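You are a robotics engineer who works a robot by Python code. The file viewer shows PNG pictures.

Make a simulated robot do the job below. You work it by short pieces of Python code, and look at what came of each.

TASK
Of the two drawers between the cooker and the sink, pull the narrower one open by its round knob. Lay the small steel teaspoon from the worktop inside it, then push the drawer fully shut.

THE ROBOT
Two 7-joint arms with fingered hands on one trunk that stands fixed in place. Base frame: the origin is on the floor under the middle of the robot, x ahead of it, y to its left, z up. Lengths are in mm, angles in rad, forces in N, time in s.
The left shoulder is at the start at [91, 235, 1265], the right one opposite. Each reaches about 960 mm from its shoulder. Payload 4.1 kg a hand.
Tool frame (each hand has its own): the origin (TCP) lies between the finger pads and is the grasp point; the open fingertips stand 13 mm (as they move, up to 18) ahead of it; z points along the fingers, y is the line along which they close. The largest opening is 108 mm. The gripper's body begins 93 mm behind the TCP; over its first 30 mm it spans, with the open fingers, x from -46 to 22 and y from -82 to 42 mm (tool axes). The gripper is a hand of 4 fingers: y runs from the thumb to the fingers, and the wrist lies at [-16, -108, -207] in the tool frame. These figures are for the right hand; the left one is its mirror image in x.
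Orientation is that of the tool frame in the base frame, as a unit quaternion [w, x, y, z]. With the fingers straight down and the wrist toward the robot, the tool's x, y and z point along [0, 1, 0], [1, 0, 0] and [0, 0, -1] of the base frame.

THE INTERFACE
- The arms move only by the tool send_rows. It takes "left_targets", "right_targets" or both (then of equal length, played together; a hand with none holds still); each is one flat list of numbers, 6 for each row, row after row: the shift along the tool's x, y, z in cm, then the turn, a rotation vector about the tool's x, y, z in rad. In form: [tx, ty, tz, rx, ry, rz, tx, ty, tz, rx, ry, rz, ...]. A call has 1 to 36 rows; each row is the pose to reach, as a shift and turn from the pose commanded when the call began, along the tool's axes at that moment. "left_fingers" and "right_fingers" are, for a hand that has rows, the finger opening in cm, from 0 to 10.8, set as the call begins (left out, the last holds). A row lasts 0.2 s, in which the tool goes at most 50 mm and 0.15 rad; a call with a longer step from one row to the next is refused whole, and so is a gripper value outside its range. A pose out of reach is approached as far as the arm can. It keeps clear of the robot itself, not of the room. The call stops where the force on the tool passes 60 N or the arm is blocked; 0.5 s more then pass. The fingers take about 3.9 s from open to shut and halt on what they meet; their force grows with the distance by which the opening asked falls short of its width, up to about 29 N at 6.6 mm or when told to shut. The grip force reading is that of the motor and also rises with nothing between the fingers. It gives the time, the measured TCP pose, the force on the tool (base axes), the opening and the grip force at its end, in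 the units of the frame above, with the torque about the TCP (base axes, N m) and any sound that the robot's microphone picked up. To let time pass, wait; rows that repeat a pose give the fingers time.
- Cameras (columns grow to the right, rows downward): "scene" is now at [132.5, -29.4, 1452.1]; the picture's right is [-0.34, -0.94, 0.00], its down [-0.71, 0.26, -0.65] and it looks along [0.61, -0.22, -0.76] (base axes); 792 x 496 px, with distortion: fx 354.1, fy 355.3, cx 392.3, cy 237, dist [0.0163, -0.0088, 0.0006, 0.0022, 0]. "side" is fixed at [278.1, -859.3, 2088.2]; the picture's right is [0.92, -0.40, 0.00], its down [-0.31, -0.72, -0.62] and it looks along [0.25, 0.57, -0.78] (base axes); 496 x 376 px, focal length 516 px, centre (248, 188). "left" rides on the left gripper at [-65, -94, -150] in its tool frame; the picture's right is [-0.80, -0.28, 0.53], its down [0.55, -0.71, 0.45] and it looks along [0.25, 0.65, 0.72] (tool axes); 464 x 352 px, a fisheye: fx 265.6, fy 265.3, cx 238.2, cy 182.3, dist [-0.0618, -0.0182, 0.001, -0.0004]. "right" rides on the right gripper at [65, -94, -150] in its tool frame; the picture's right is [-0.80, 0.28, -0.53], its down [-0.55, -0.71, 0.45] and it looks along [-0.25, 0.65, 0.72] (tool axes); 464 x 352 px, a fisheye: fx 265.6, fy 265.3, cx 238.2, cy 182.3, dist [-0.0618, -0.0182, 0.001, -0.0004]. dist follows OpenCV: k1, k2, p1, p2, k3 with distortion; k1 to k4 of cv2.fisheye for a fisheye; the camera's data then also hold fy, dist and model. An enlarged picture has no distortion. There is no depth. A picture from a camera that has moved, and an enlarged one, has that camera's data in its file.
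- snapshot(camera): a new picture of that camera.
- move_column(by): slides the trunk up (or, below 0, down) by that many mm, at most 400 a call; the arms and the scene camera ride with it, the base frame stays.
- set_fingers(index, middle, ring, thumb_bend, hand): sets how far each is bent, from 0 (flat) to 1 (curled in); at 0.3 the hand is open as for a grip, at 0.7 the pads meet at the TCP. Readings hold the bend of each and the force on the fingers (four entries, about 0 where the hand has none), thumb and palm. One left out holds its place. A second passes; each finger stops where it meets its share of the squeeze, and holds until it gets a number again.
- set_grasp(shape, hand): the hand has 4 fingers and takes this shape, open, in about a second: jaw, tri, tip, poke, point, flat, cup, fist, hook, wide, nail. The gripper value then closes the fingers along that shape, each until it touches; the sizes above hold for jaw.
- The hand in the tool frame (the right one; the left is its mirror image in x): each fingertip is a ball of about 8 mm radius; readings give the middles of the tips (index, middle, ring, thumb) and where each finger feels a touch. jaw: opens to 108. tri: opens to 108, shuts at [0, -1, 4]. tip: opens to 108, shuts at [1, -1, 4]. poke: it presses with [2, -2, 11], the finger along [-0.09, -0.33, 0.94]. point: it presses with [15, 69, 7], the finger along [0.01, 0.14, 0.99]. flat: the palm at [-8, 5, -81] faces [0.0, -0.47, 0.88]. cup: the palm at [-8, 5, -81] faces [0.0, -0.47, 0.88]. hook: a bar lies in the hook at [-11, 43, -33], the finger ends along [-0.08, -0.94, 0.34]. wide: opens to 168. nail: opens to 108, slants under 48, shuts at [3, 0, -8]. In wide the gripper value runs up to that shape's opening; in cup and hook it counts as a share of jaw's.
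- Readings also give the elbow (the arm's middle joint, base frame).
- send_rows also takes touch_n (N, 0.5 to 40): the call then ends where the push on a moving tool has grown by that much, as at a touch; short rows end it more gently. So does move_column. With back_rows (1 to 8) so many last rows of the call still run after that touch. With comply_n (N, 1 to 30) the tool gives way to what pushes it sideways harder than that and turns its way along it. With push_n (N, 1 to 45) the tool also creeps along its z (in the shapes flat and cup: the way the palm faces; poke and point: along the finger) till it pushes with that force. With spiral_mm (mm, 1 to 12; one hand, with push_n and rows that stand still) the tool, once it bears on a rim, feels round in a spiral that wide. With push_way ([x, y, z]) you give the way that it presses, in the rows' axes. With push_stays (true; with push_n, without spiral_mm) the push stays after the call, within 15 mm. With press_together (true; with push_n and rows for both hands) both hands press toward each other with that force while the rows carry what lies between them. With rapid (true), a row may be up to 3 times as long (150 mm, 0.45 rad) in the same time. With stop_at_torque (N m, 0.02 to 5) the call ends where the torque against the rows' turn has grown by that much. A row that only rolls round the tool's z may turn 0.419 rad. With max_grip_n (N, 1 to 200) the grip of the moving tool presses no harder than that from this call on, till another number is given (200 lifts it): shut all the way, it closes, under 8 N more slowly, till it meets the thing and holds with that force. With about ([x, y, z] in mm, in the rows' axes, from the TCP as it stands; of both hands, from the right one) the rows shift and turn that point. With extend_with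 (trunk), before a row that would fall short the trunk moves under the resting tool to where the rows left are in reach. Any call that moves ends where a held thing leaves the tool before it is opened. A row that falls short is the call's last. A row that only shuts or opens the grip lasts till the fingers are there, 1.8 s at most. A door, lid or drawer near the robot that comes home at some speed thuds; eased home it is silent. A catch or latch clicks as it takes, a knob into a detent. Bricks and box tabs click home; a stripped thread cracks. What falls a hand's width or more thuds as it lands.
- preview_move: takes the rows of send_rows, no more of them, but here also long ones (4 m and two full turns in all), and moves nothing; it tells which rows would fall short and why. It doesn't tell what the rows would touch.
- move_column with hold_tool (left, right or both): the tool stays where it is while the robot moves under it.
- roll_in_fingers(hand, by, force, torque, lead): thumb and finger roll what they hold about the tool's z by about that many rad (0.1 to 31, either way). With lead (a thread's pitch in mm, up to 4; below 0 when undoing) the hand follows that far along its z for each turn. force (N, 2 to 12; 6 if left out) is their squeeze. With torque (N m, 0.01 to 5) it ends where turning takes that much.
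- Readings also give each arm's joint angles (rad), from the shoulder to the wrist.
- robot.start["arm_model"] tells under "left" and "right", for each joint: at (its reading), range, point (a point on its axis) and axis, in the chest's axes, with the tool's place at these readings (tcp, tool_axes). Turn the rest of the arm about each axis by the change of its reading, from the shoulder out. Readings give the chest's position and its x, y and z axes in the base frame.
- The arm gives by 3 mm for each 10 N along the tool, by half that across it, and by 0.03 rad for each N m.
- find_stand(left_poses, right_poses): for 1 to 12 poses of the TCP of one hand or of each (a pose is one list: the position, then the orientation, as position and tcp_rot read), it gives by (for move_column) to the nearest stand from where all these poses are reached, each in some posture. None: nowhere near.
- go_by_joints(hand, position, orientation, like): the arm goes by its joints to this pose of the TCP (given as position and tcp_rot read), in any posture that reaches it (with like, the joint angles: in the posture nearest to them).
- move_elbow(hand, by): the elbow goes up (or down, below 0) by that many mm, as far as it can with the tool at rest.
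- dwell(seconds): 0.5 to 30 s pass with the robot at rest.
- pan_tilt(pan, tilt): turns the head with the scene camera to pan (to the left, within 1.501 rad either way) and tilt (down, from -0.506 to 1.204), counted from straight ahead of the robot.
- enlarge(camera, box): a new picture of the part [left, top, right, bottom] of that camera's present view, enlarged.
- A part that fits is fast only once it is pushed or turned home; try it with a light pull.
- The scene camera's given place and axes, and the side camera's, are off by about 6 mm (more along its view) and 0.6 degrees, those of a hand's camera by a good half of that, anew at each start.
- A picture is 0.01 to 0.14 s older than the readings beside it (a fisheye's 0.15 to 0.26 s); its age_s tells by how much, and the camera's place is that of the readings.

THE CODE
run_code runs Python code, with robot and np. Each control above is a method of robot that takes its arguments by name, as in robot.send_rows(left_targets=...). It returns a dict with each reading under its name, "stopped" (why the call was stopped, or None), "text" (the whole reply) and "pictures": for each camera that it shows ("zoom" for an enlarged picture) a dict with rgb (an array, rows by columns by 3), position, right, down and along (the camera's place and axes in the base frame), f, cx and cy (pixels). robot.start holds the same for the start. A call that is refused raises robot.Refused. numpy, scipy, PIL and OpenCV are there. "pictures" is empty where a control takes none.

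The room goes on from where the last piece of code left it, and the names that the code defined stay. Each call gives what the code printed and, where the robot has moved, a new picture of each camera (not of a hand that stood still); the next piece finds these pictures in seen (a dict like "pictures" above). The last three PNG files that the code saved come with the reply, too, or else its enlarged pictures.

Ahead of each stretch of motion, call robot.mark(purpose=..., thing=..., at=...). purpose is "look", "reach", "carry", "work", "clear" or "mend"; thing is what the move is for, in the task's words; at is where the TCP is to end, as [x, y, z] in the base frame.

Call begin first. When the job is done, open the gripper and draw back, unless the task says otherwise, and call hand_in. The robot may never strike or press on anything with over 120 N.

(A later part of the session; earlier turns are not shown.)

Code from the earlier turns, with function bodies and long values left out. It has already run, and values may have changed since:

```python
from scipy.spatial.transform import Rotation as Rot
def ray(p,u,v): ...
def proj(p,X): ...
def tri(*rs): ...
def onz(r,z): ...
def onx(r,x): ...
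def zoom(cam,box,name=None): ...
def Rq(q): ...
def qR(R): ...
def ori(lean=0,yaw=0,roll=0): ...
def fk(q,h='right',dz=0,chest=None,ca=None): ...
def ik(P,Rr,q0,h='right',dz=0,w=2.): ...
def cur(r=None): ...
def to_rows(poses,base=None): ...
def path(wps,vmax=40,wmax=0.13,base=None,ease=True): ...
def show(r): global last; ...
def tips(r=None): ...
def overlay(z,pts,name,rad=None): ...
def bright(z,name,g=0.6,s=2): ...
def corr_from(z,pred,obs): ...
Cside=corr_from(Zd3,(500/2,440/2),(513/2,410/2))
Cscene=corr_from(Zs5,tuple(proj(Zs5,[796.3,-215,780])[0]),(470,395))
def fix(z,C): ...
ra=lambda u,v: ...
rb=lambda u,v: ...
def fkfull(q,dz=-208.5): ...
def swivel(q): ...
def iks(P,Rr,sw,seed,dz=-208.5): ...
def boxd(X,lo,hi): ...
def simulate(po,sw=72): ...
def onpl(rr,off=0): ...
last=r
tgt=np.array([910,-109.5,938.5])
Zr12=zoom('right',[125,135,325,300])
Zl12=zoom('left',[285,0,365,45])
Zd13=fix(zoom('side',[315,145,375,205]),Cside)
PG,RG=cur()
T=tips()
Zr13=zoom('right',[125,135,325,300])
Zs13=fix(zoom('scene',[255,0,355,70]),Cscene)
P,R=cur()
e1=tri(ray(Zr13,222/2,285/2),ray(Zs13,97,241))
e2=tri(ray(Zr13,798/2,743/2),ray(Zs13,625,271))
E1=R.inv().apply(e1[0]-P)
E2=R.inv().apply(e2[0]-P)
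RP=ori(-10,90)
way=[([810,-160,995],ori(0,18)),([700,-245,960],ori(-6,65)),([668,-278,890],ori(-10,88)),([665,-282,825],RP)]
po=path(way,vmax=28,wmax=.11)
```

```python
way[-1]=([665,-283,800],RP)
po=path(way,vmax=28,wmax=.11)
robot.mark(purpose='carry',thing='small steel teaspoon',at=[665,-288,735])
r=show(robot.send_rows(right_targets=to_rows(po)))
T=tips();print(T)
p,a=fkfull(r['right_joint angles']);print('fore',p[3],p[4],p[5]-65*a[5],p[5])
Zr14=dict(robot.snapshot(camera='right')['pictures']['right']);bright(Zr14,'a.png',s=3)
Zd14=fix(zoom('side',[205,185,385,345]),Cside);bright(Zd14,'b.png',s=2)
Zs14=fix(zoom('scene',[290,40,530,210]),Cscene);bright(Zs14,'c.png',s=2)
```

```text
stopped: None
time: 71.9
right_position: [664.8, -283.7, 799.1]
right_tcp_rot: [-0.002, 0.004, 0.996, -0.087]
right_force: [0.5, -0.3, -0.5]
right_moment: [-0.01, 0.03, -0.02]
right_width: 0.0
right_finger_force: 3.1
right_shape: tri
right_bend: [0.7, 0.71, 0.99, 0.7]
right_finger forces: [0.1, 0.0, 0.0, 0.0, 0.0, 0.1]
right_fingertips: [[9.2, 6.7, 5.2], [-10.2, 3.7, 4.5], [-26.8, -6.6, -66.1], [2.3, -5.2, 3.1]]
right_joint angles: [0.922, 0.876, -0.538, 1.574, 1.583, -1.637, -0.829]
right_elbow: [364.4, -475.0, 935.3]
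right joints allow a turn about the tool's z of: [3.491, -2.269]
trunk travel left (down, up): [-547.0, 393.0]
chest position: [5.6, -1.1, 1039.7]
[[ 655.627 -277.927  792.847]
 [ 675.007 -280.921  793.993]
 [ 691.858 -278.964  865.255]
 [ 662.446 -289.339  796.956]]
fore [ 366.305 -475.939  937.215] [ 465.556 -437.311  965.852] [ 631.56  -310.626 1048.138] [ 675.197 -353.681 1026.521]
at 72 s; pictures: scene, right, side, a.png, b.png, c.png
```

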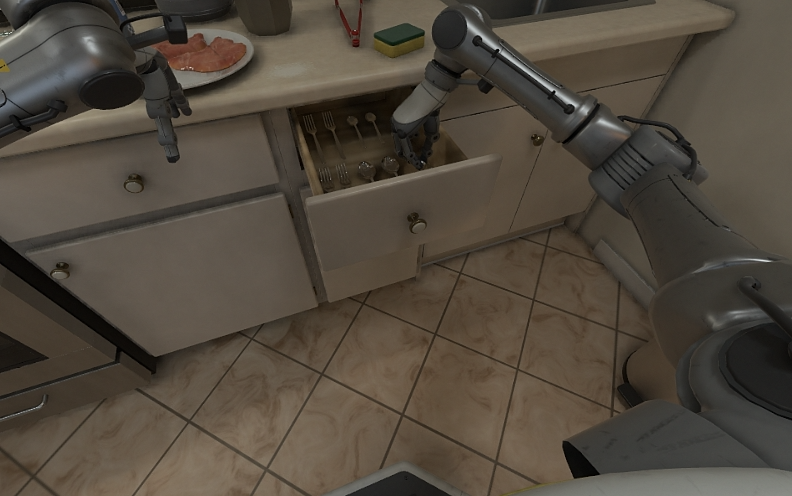

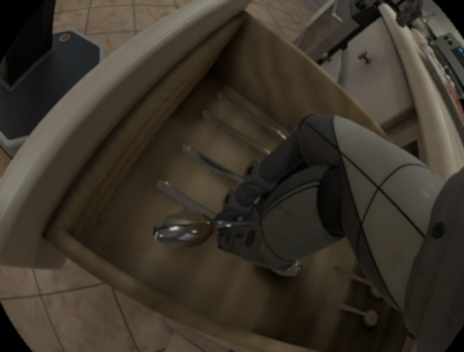

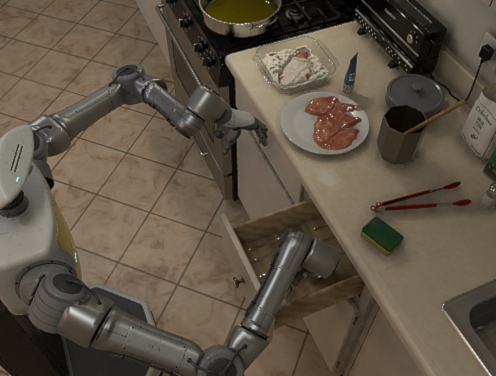

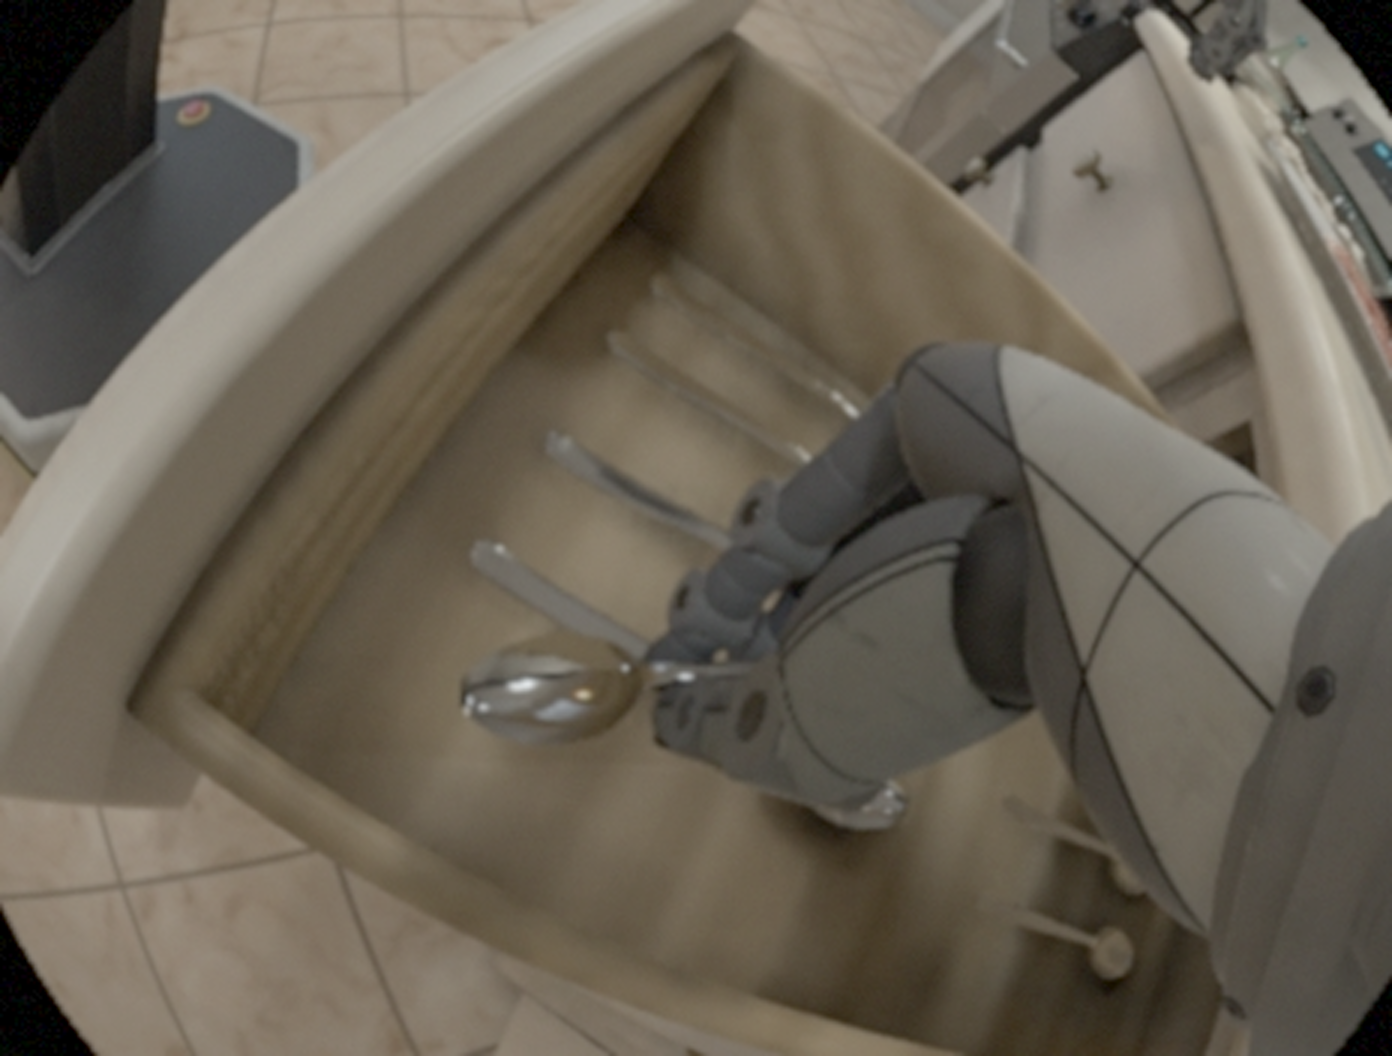

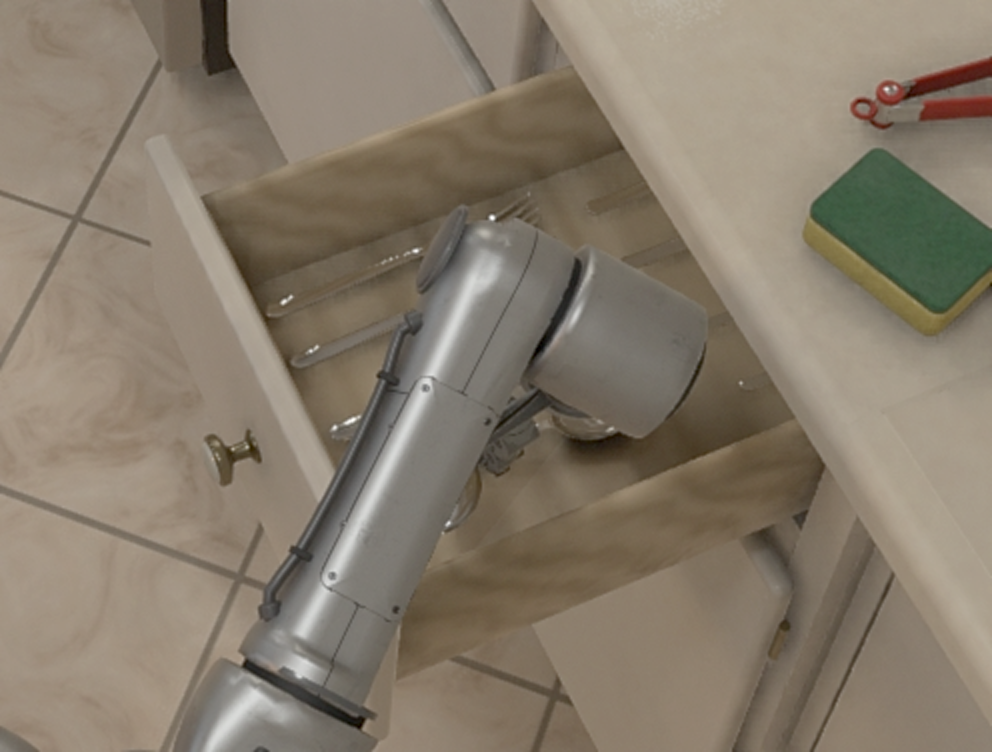

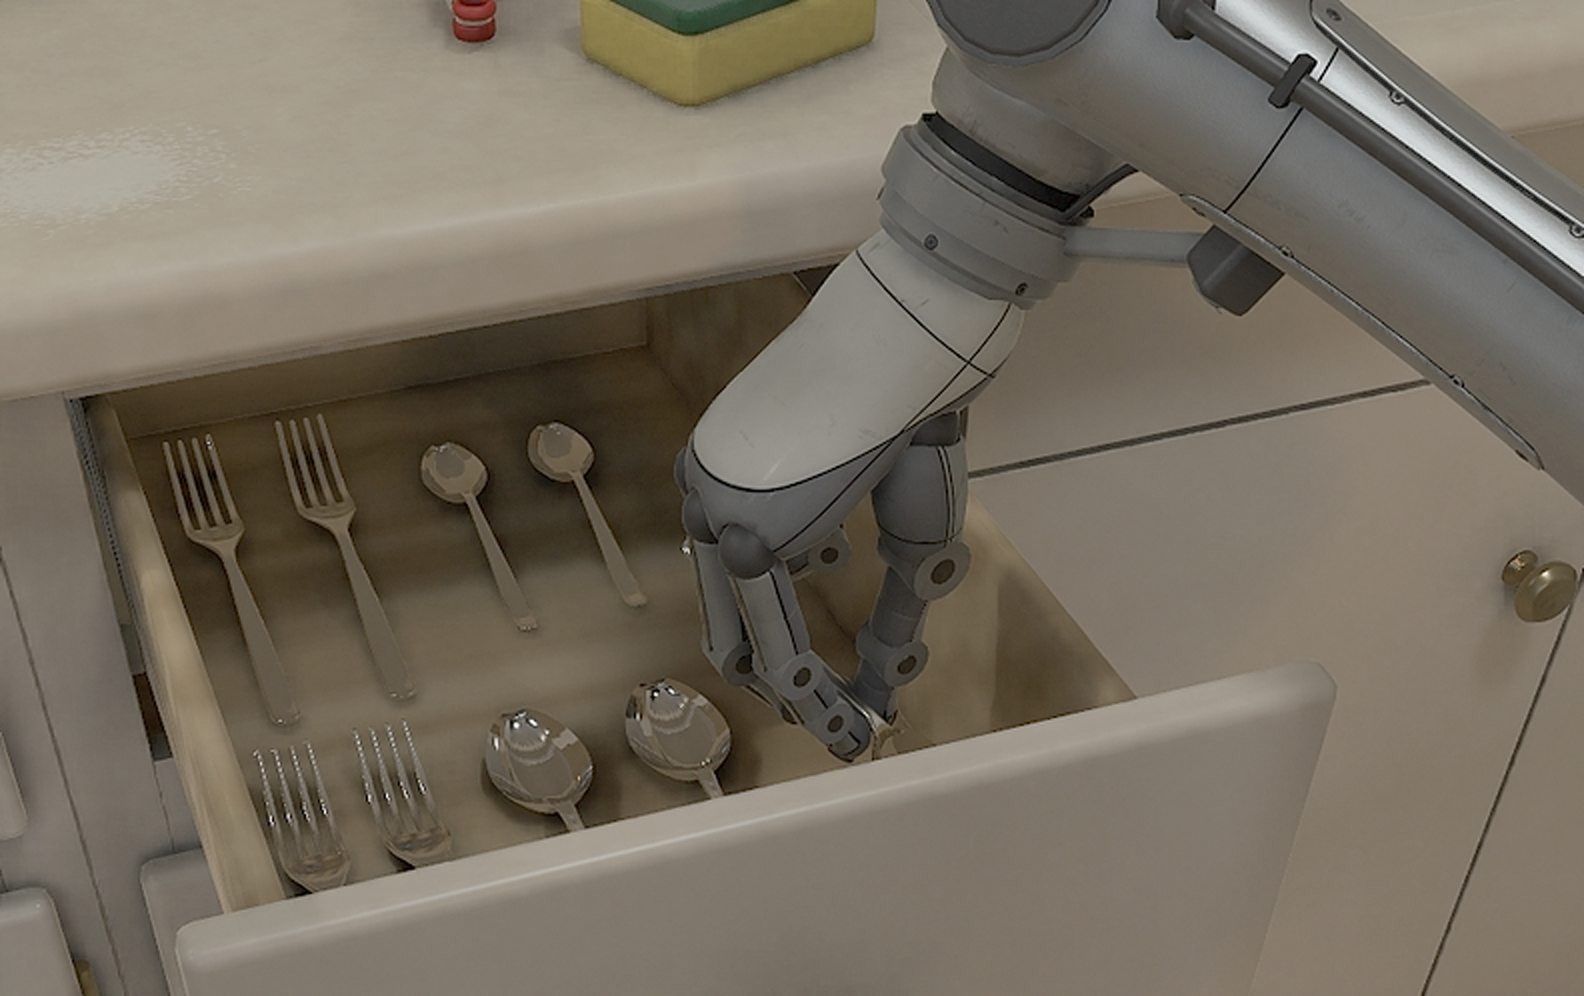

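```python
rr=lambda u,v:ray(Zr14,u/3,v/3)
print('right wall top inner',[onz(rr(*p),822).round() for p in ((200,693),(450,845),(700,950))])
print('front floor edge',[onz(rr(*p),719).round() for p in ((255,725),(420,480),(628,218))])
print('big spoon handle',[onz(rr(*p),724).round() for p in ((480,552),(560,600),(640,648))])
print('tip',tri(rr(463,700),ray(Zd14,446/2,529/2)))
print('neck ray',[onz(rr(648,672),z).round() for z in (790,795,800)])
print('end ray',[onx(ray(Zs14,686/2,548/2),x).round() for x in (710,720,730)])
Zr15=zoom('right',[140,180,300,290]);bright(Zr15,'a.png')
Zs15=fix(zoom('scene',[385,120,455,175]),Cscene);bright(Zs15,'b.png',s=1)
Zl15=robot.snapshot(camera='left')['pictures']['left'];bright(Zl15,'c.png')
```

```text
right wall top inner [array([ 569., -345.,  822.]), array([ 621., -343.,  822.]), array([ 675., -340.,  822.])]
front floor edge [array([ 567., -339.,  719.]), array([ 570., -240.,  719.]), array([570., -77., 719.])]
big spoon handle [array([ 601., -251.,  724.]), array([ 632., -250.,  724.]), array([ 663., -249.,  724.])]
tip (array([ 615.529, -312.558,  791.909]), [2.2, 2.2])
neck ray [array([ 650., -281.,  790.]), array([ 648., -283.,  795.]), array([ 647., -285.,  800.])]
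end ray [array([ 710., -237.,  840.]), array([ 720., -241.,  833.]), array([ 730., -245.,  826.])]
at 72 s; pictures: a.png, b.png, c.png
```

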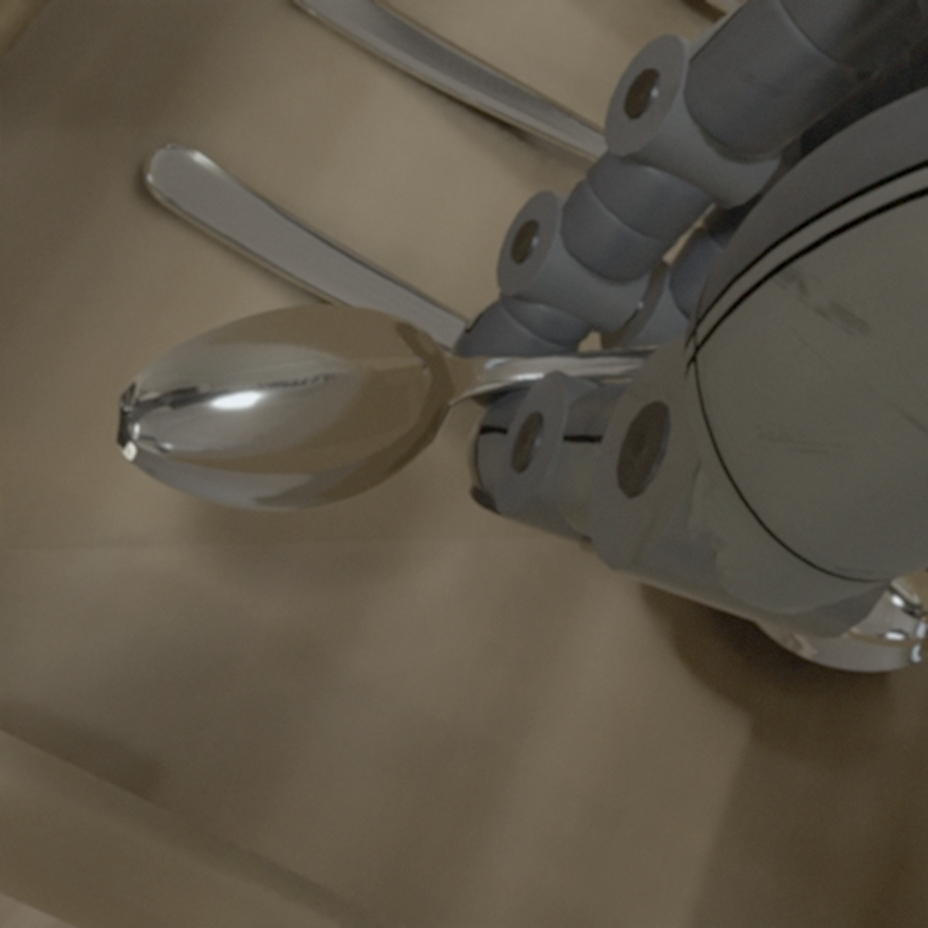

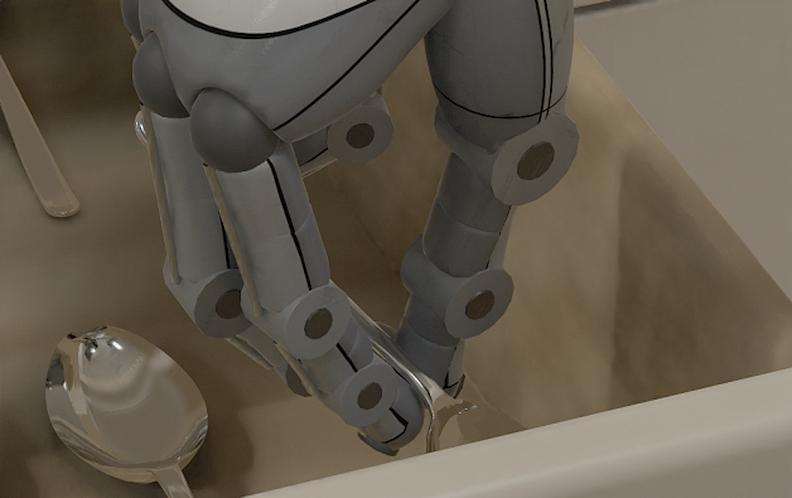

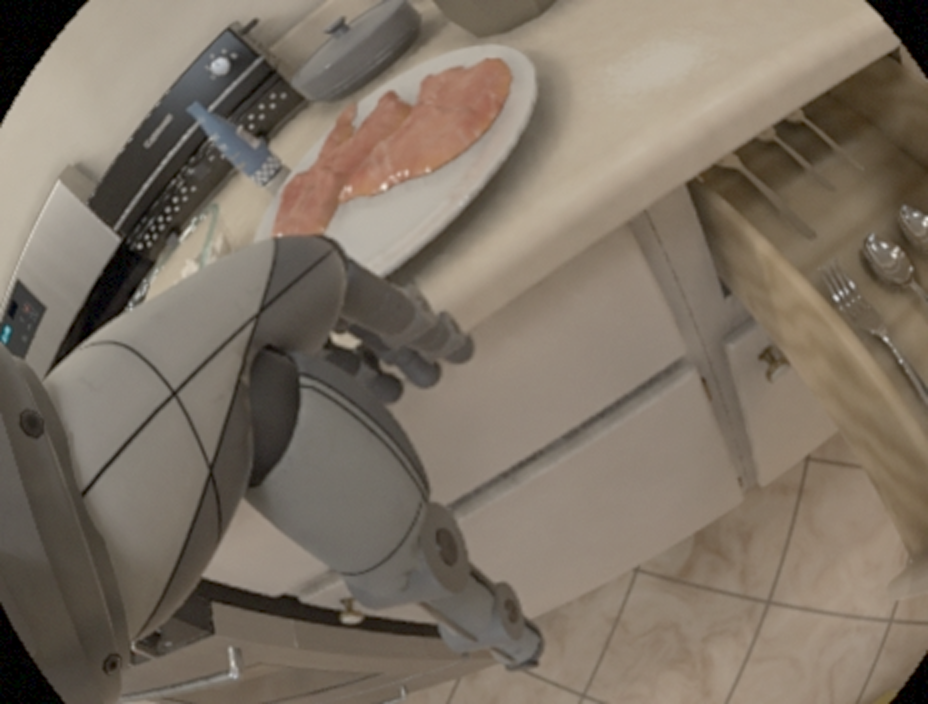

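```python
RP2=ori(-12,66)
robot.mark(purpose='carry',thing='small steel teaspoon',at=[668,-289,735])
po=path([([667,-288,755],ori(-11.7,69)),([668,-289,735],RP2)],vmax=9,wmax=.06);print(len(po))
r=show(robot.send_rows(right_targets=to_rows(po)))
T=tips();print(T)
Zr16=zoom('right',[110,150,330,330]);bright(Zr16,'a.png')
Zd16=fix(zoom('side',[245,225,365,335]),Cside);bright(Zd16,'b.png',s=2)
Zs16=fix(zoom('scene',[340,70,520,200]),Cscene);bright(Zs16,'c.png',s=1)
```

```text
10
stopped: None
time: 74.4
right_position: [667.9, -287.6, 735.2]
right_tcp_rot: [-0.017, 0.204, 0.973, -0.104]
right_force: [-0.7, 0.5, -0.5]
right_moment: [-0.04, 0.0, 0.0]
right_width: 0.0
right_finger_force: 4.1
right_shape: tri
right_bend: [0.7, 0.71, 0.99, 0.7]
right_finger forces: [0.1, 0.2, 0.0, 0.0, 0.1, 0.1]
right_fingertips: [[9.2, 6.7, 5.2], [-10.2, 3.7, 4.5], [-26.8, -6.6, -66.1], [2.3, -5.2, 3.1]]
right_joint angles: [0.792, 0.864, -0.572, 1.651, 1.34, -1.452, -0.463]
right_elbow: [340.3, -483.3, 896.6]
right joints allow a turn about the tool's z of: [1.92, -2.618]
trunk travel left (down, up): [-547.0, 393.0]
chest position: [5.4, -1.2, 1039.7]
[[ 661.716 -278.933  728.626]
 [ 678.361 -289.256  730.121]
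 [ 694.849 -291.321  801.464]
 [ 663.512 -291.939  733.236]]
at 74 s; pictures: scene, right, side, a.png, b.png, c.png
```

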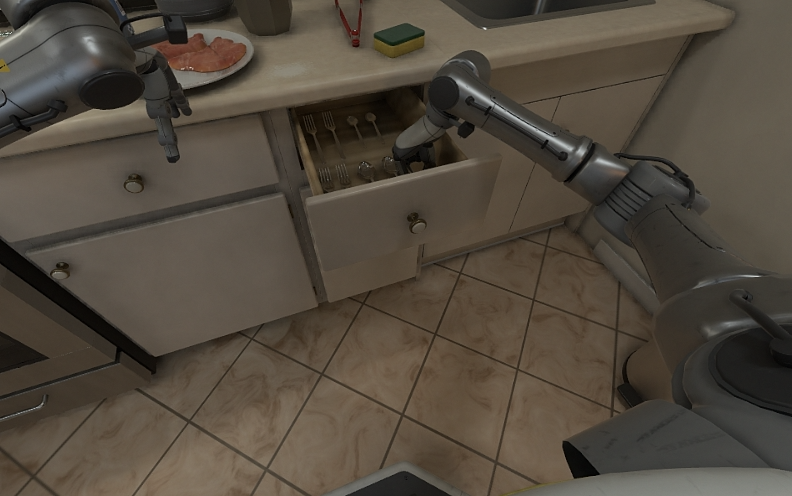

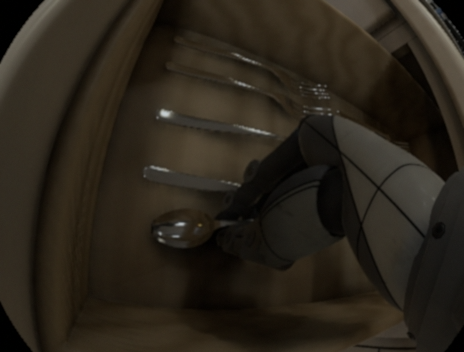

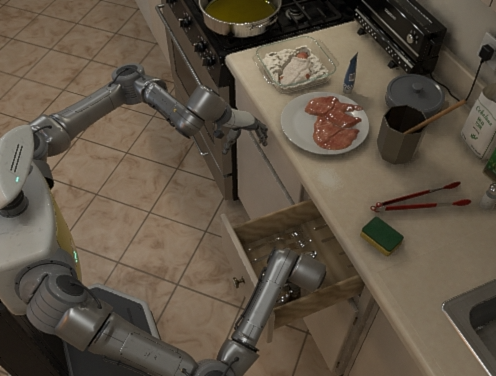

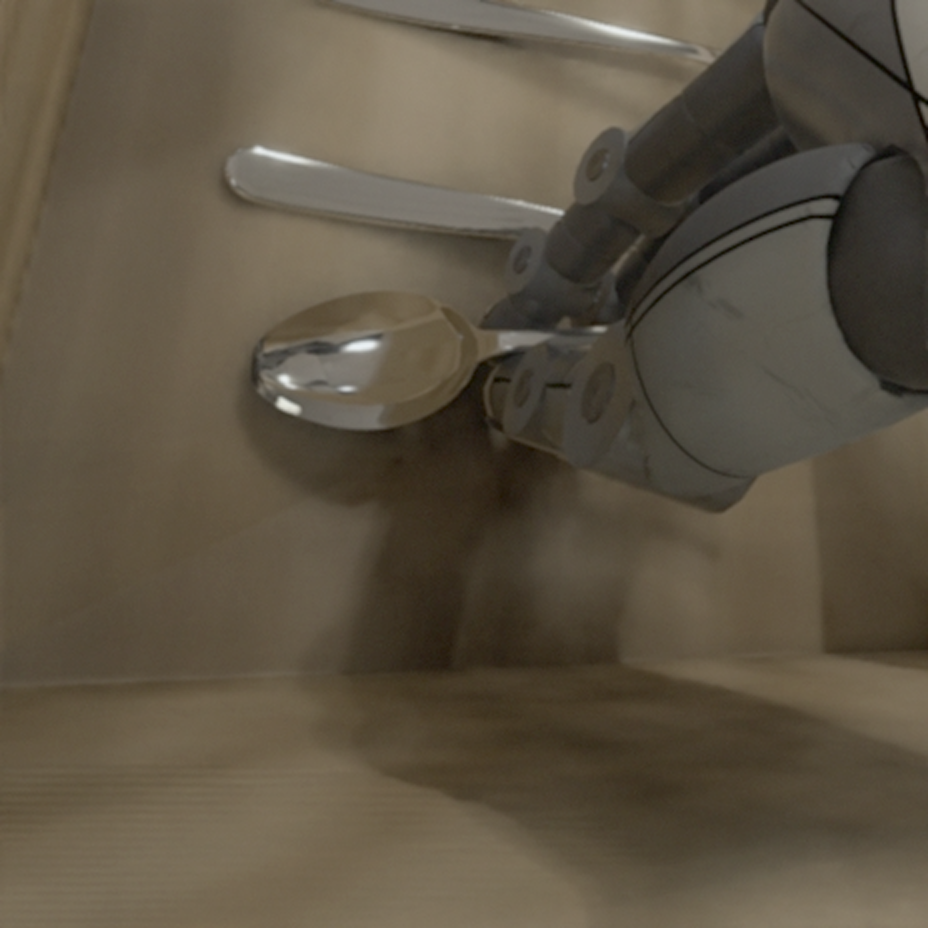

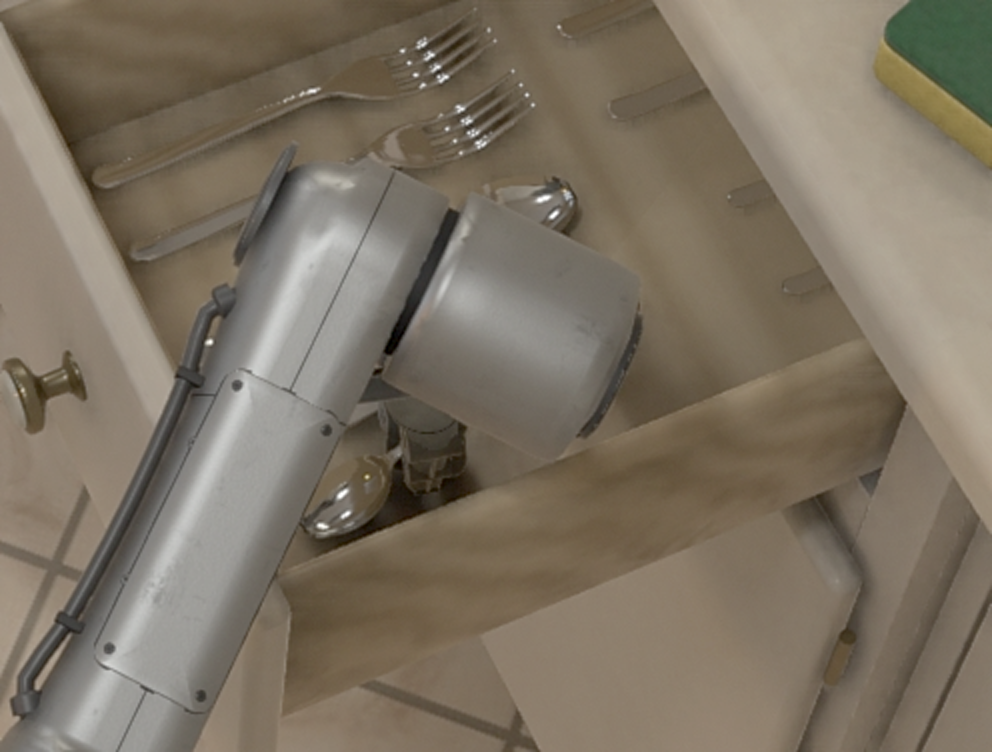

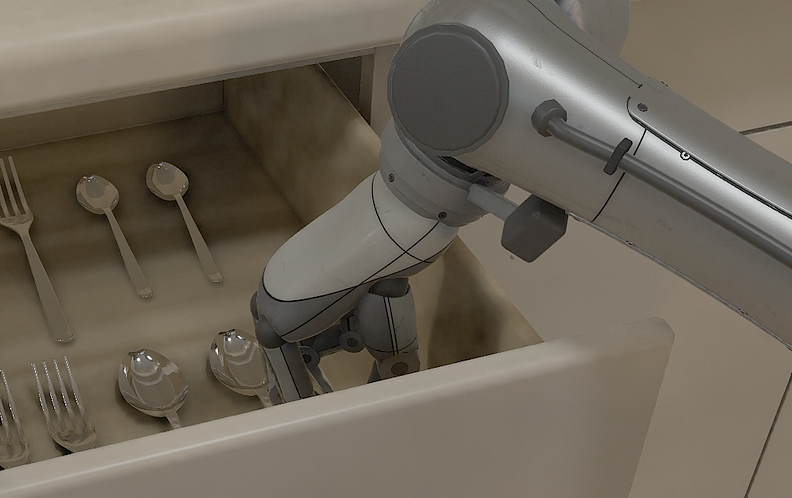

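```python
P,R=cur()
robot.mark(purpose='clear',thing='small steel teaspoon',at=[660,-285,905])
r=show(robot.send_rows(right_targets=[0]*6,right_fingers=2.3))
T=tips();print(T)
Zr16=zoom('right',[110,150,350,330]);bright(Zr16,'a.png')
Zd16=fix(zoom('side',[265,255,335,320]),Cside);bright(Zd16,'b.png',s=2)
Zs16=fix(zoom('scene',[370,125,450,185]),Cscene);bright(Zs16,'c.png',s=1)
```

```text
stopped: None
time: 75.4
right_position: [667.9, -287.7, 735.3]
right_tcp_rot: [-0.017, 0.204, 0.973, -0.104]
right_force: [-0.2, -0.9, 0.3]
right_mean force: [-0.16, 0.03, -0.13]
right_moment: [-0.02, 0.02, -0.05]
right_width: 23.4
right_finger_force: 0.1
right_shape: tri
right_bend: [0.62, 0.61, 0.95, 0.61]
right_finger forces: [0.1, 0.0, 0.1, 0.0, 0.0, 0.1]
right_fingertips: [[8.8, 19.0, 3.4], [-9.7, 19.6, 5.3], [-27.6, -7.8, -60.8], [-1.2, -20.2, 2.9]]
right_joint angles: [0.792, 0.864, -0.572, 1.651, 1.34, -1.452, -0.463]
right_elbow: [340.3, -483.3, 896.6]
right joints allow a turn about the tool's z of: [1.92, -2.618]
trunk travel left (down, up): [-547.0, 393.0]
chest position: [5.4, -1.1, 1039.7]
[[ 667.061 -267.832  727.914]
 [ 684.102 -275.08   726.104]
 [ 694.709 -293.852  796.641]
 [ 660.828 -306.829  736.706]]
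at 75 s; pictures: scene, right, side, a.png, b.png, c.png
```

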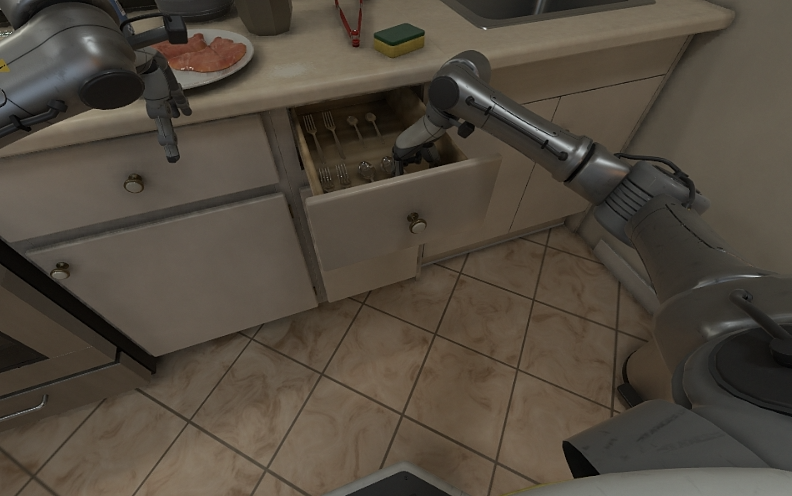

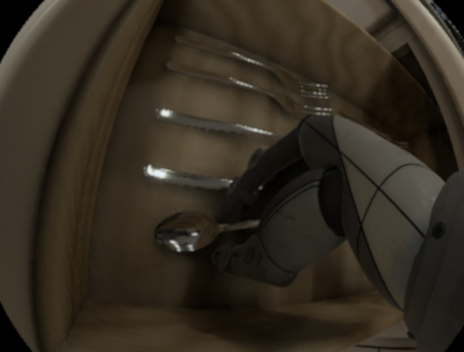

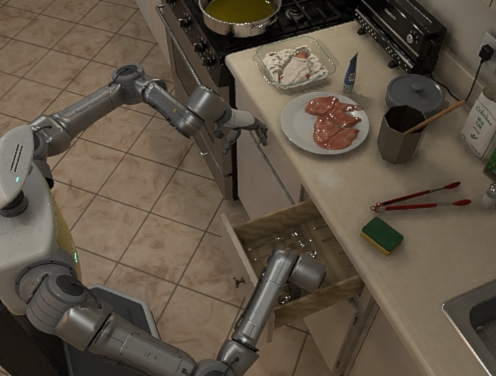

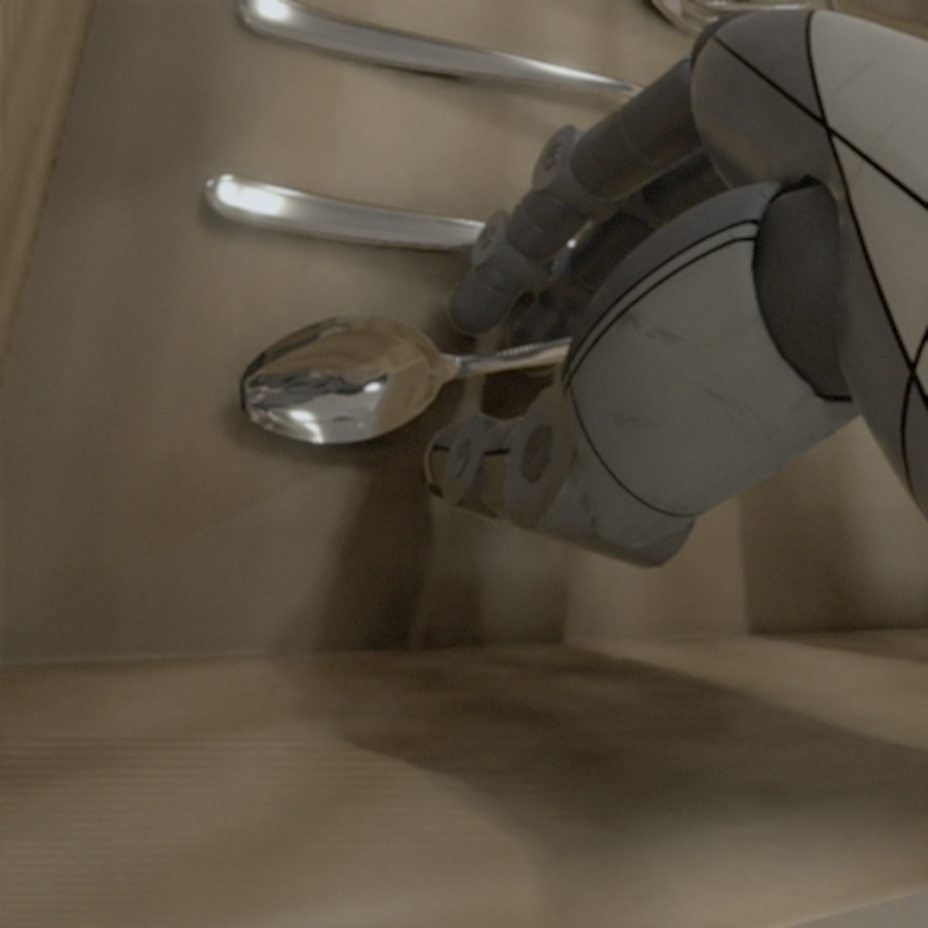

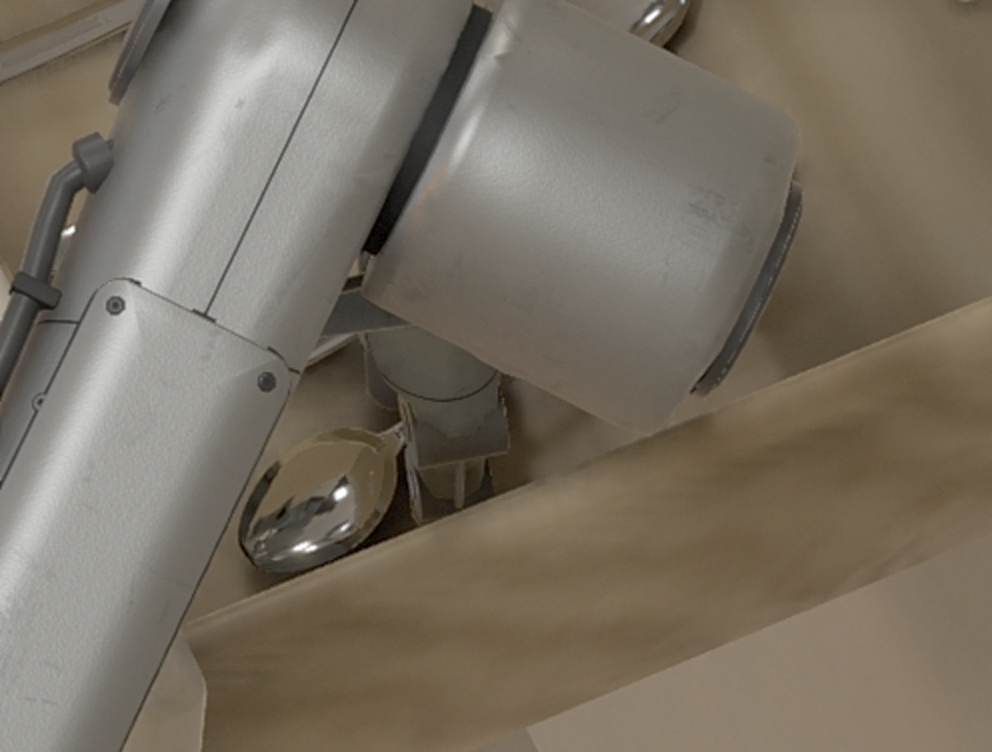

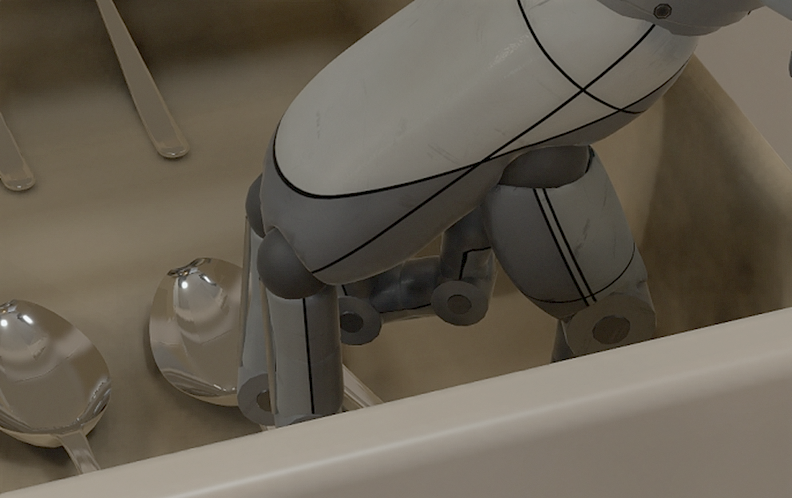

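```python
def plane(z,p1,p2):
    o,d1=ray(z,*p1);_,d2=ray(z,*p2);n=np.cross(d1,d2);return o,n/np.linalg.norm(n)
def hit(r_,pl): o,d=r_;return o+d*((pl[0]-o)@pl[1])/(d@pl[1])
pl=plane(Zr16,(460/2,366/2),(568/2,350/2))
print([hit(ray(Zs16,*p),pl).round(1) for p in ((345,385),(368,406))])
pl2=plane(Zs16,(345,385),(368,406))
print([hit(ray(Zr16,u/2,v/2),pl2).round(1) for u,v in ((460,366),(520,358),(568,350))])
print('tip',tri(ray(Zr16,243/2,395/2),ray(Zd16,250/2,560/2)),'neck',tri(ray(Zr16,450/2,368/2),ray(Zd16,395/2,437/2)))
for z in (719,725,732,740): print(z,[onz(ray(Zr16,u/2,v/2),z).round(1) for u,v in ((243,395),(450,368),(568,350))],onz(ray(Zs16,356,395),z).round(1))
Zr17=zoom('right',[205,185,275,250]);overlay(Zr17,[T[0],T[1]],'a.png',8);bright(Zr17,'b.png',g=.45)
Zs17=fix(zoom('scene',[385,150,425,180]),Cscene);bright(Zs17,'c.png',s=1)
```

```text
[array([ 718.2, -269.3,  730.5]), array([ 707.8, -271.9,  730.5])]
[array([ 658.3, -284.4,  730.5]), array([ 674.4, -280.6,  730.3]), array([ 688. , -276.9,  730.5])]
tip (array([ 612.208, -294.997,  722.561]), [0.5, 0.5]) neck (array([ 656.047, -284.807,  733.072]), [1.5, 1.5])
719 [array([ 612.4, -294.5,  719. ]), array([ 660.9, -283. ,  719. ]), array([ 695.3, -274.2,  719. ])] [ 726.3 -276.   719. ]
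725 [array([ 611.3, -295.2,  725. ]), array([ 658.2, -284.2,  725. ]), array([ 691.5, -275.6,  725. ])] [ 719.5 -273.2  725. ]
732 [array([ 610.1, -296.1,  732. ]), array([ 655.1, -285.5,  732. ]), array([ 687.1, -277.3,  732. ])] [ 711.5 -269.9  732. ]
740 [array([ 608.8, -297. ,  740. ]), array([ 651.6, -287. ,  740. ]), array([ 682. , -279.2,  740. ])] [ 702.4 -266.1  740. ]
at 75 s; pictures: a.png, b.png, c.png
```

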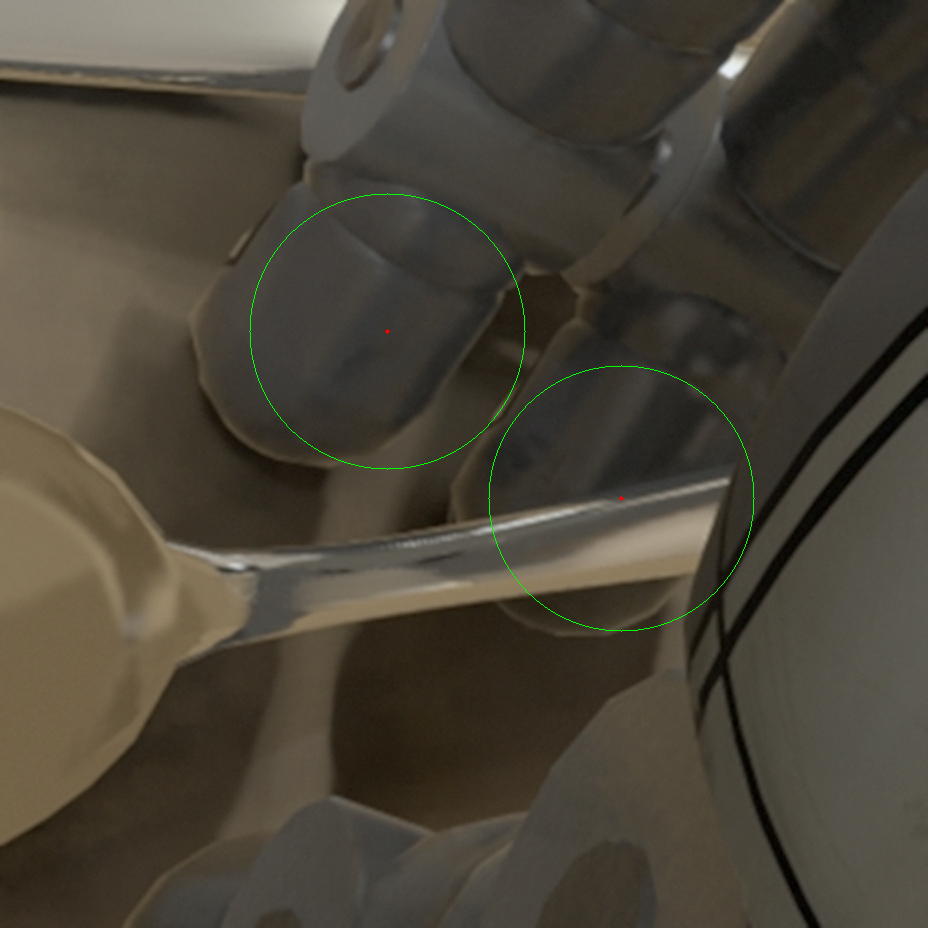

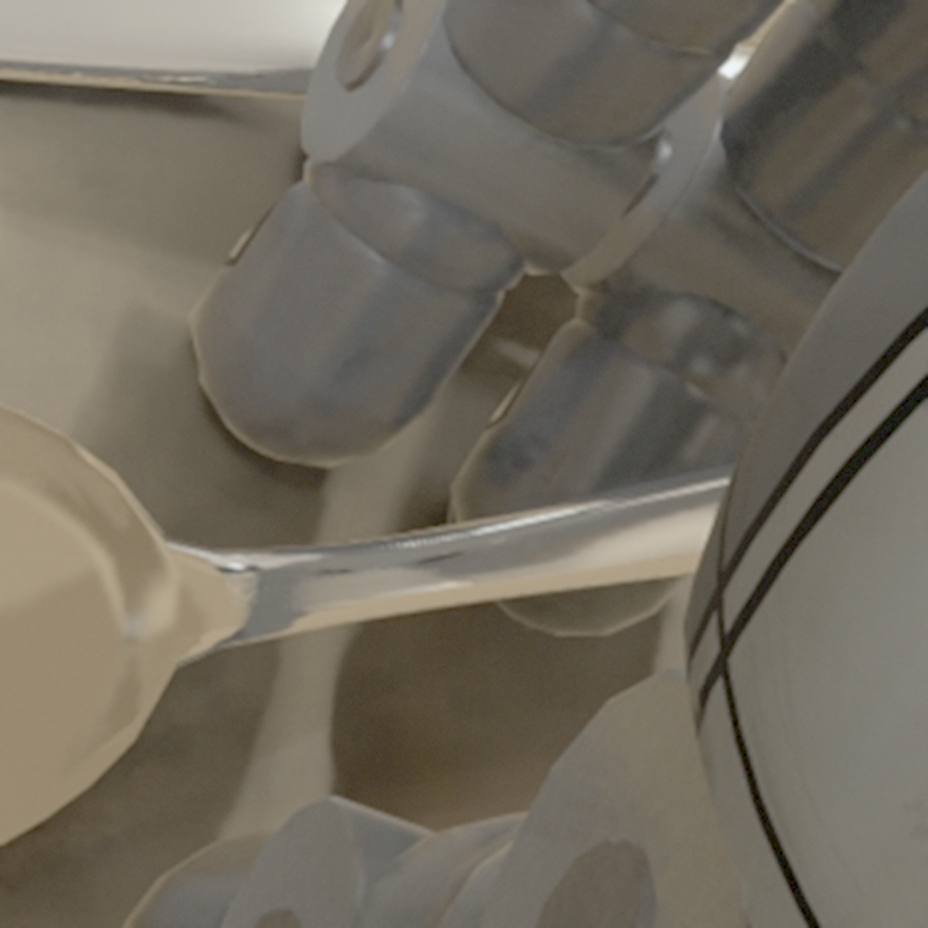

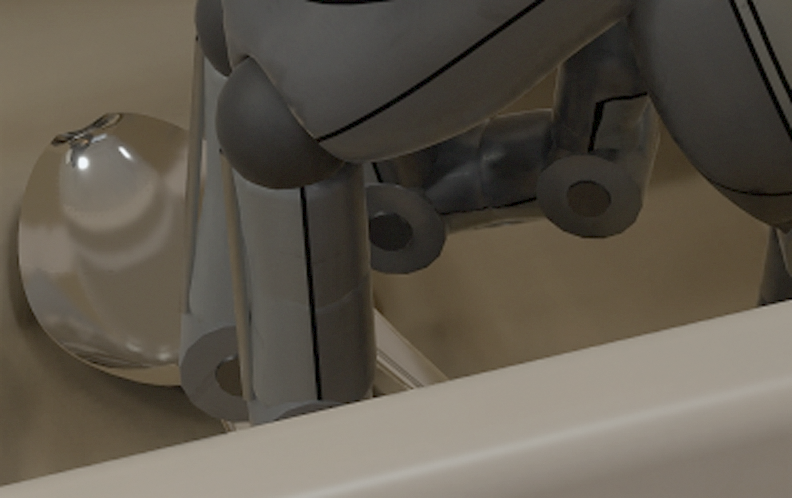

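```python
P,R=cur();it=np.array(last['right_fingertips'][0]);I=P+R.apply(it)
po=[]
for dy,z in ((4,0),(10,1),(16,3),(18,9),(18,20),(17,38),(15,62),(12,90),(9,118),(6,142),(4,160),(3,168)):
    Rn=Rot.from_euler('z',dy,degrees=True)*R
    po.append((I-Rn.apply(it)+[-max(0,z-100)*.25,0,z],Rn))
robot.mark(purpose='clear',thing='small steel teaspoon',at=[float(x) for x in po[-1][0]])
r=show(robot.send_rows(right_targets=to_rows(po)))
Zr18=zoom('right',[100,150,330,340]);bright(Zr18,'a.png')
Zd18=fix(zoom('side',[245,225,365,335]),Cside);bright(Zd18,'b.png',s=2)
Zs18=fix(zoom('scene',[340,110,480,200]),Cscene);bright(Zs18,'c.png',s=1)
```

```text
stopped: None
time: 78.4
right_position: [651.9, -289.3, 902.6]
right_tcp_rot: [-0.015, 0.181, 0.978, -0.102]
right_force: [0.1, -0.1, -0.2]
right_moment: [-0.01, 0.01, 0.0]
right_width: 23.5
right_finger_force: 0.1
right_shape: tri
right_bend: [0.62, 0.61, 0.95, 0.61]
right_finger forces: [0.1, 0.0, 0.0, 0.0, 0.0, 0.1]
right_fingertips: [[8.8, 19.0, 3.4], [-9.7, 19.6, 5.3], [-27.6, -7.8, -60.8], [-1.2, -20.2, 2.9]]
right_joint angles: [1.004, 0.972, -0.471, 1.723, 1.567, -1.677, -0.365]
right_elbow: [363.9, -493.2, 979.1]
right joints allow a turn about the tool's z of: [3.665, -2.443]
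trunk travel left (down, up): [-547.0, 393.0]
chest position: [5.4, -1.2, 1039.7]
at 78 s; pictures: scene, right, side, a.png, b.png, c.png
```

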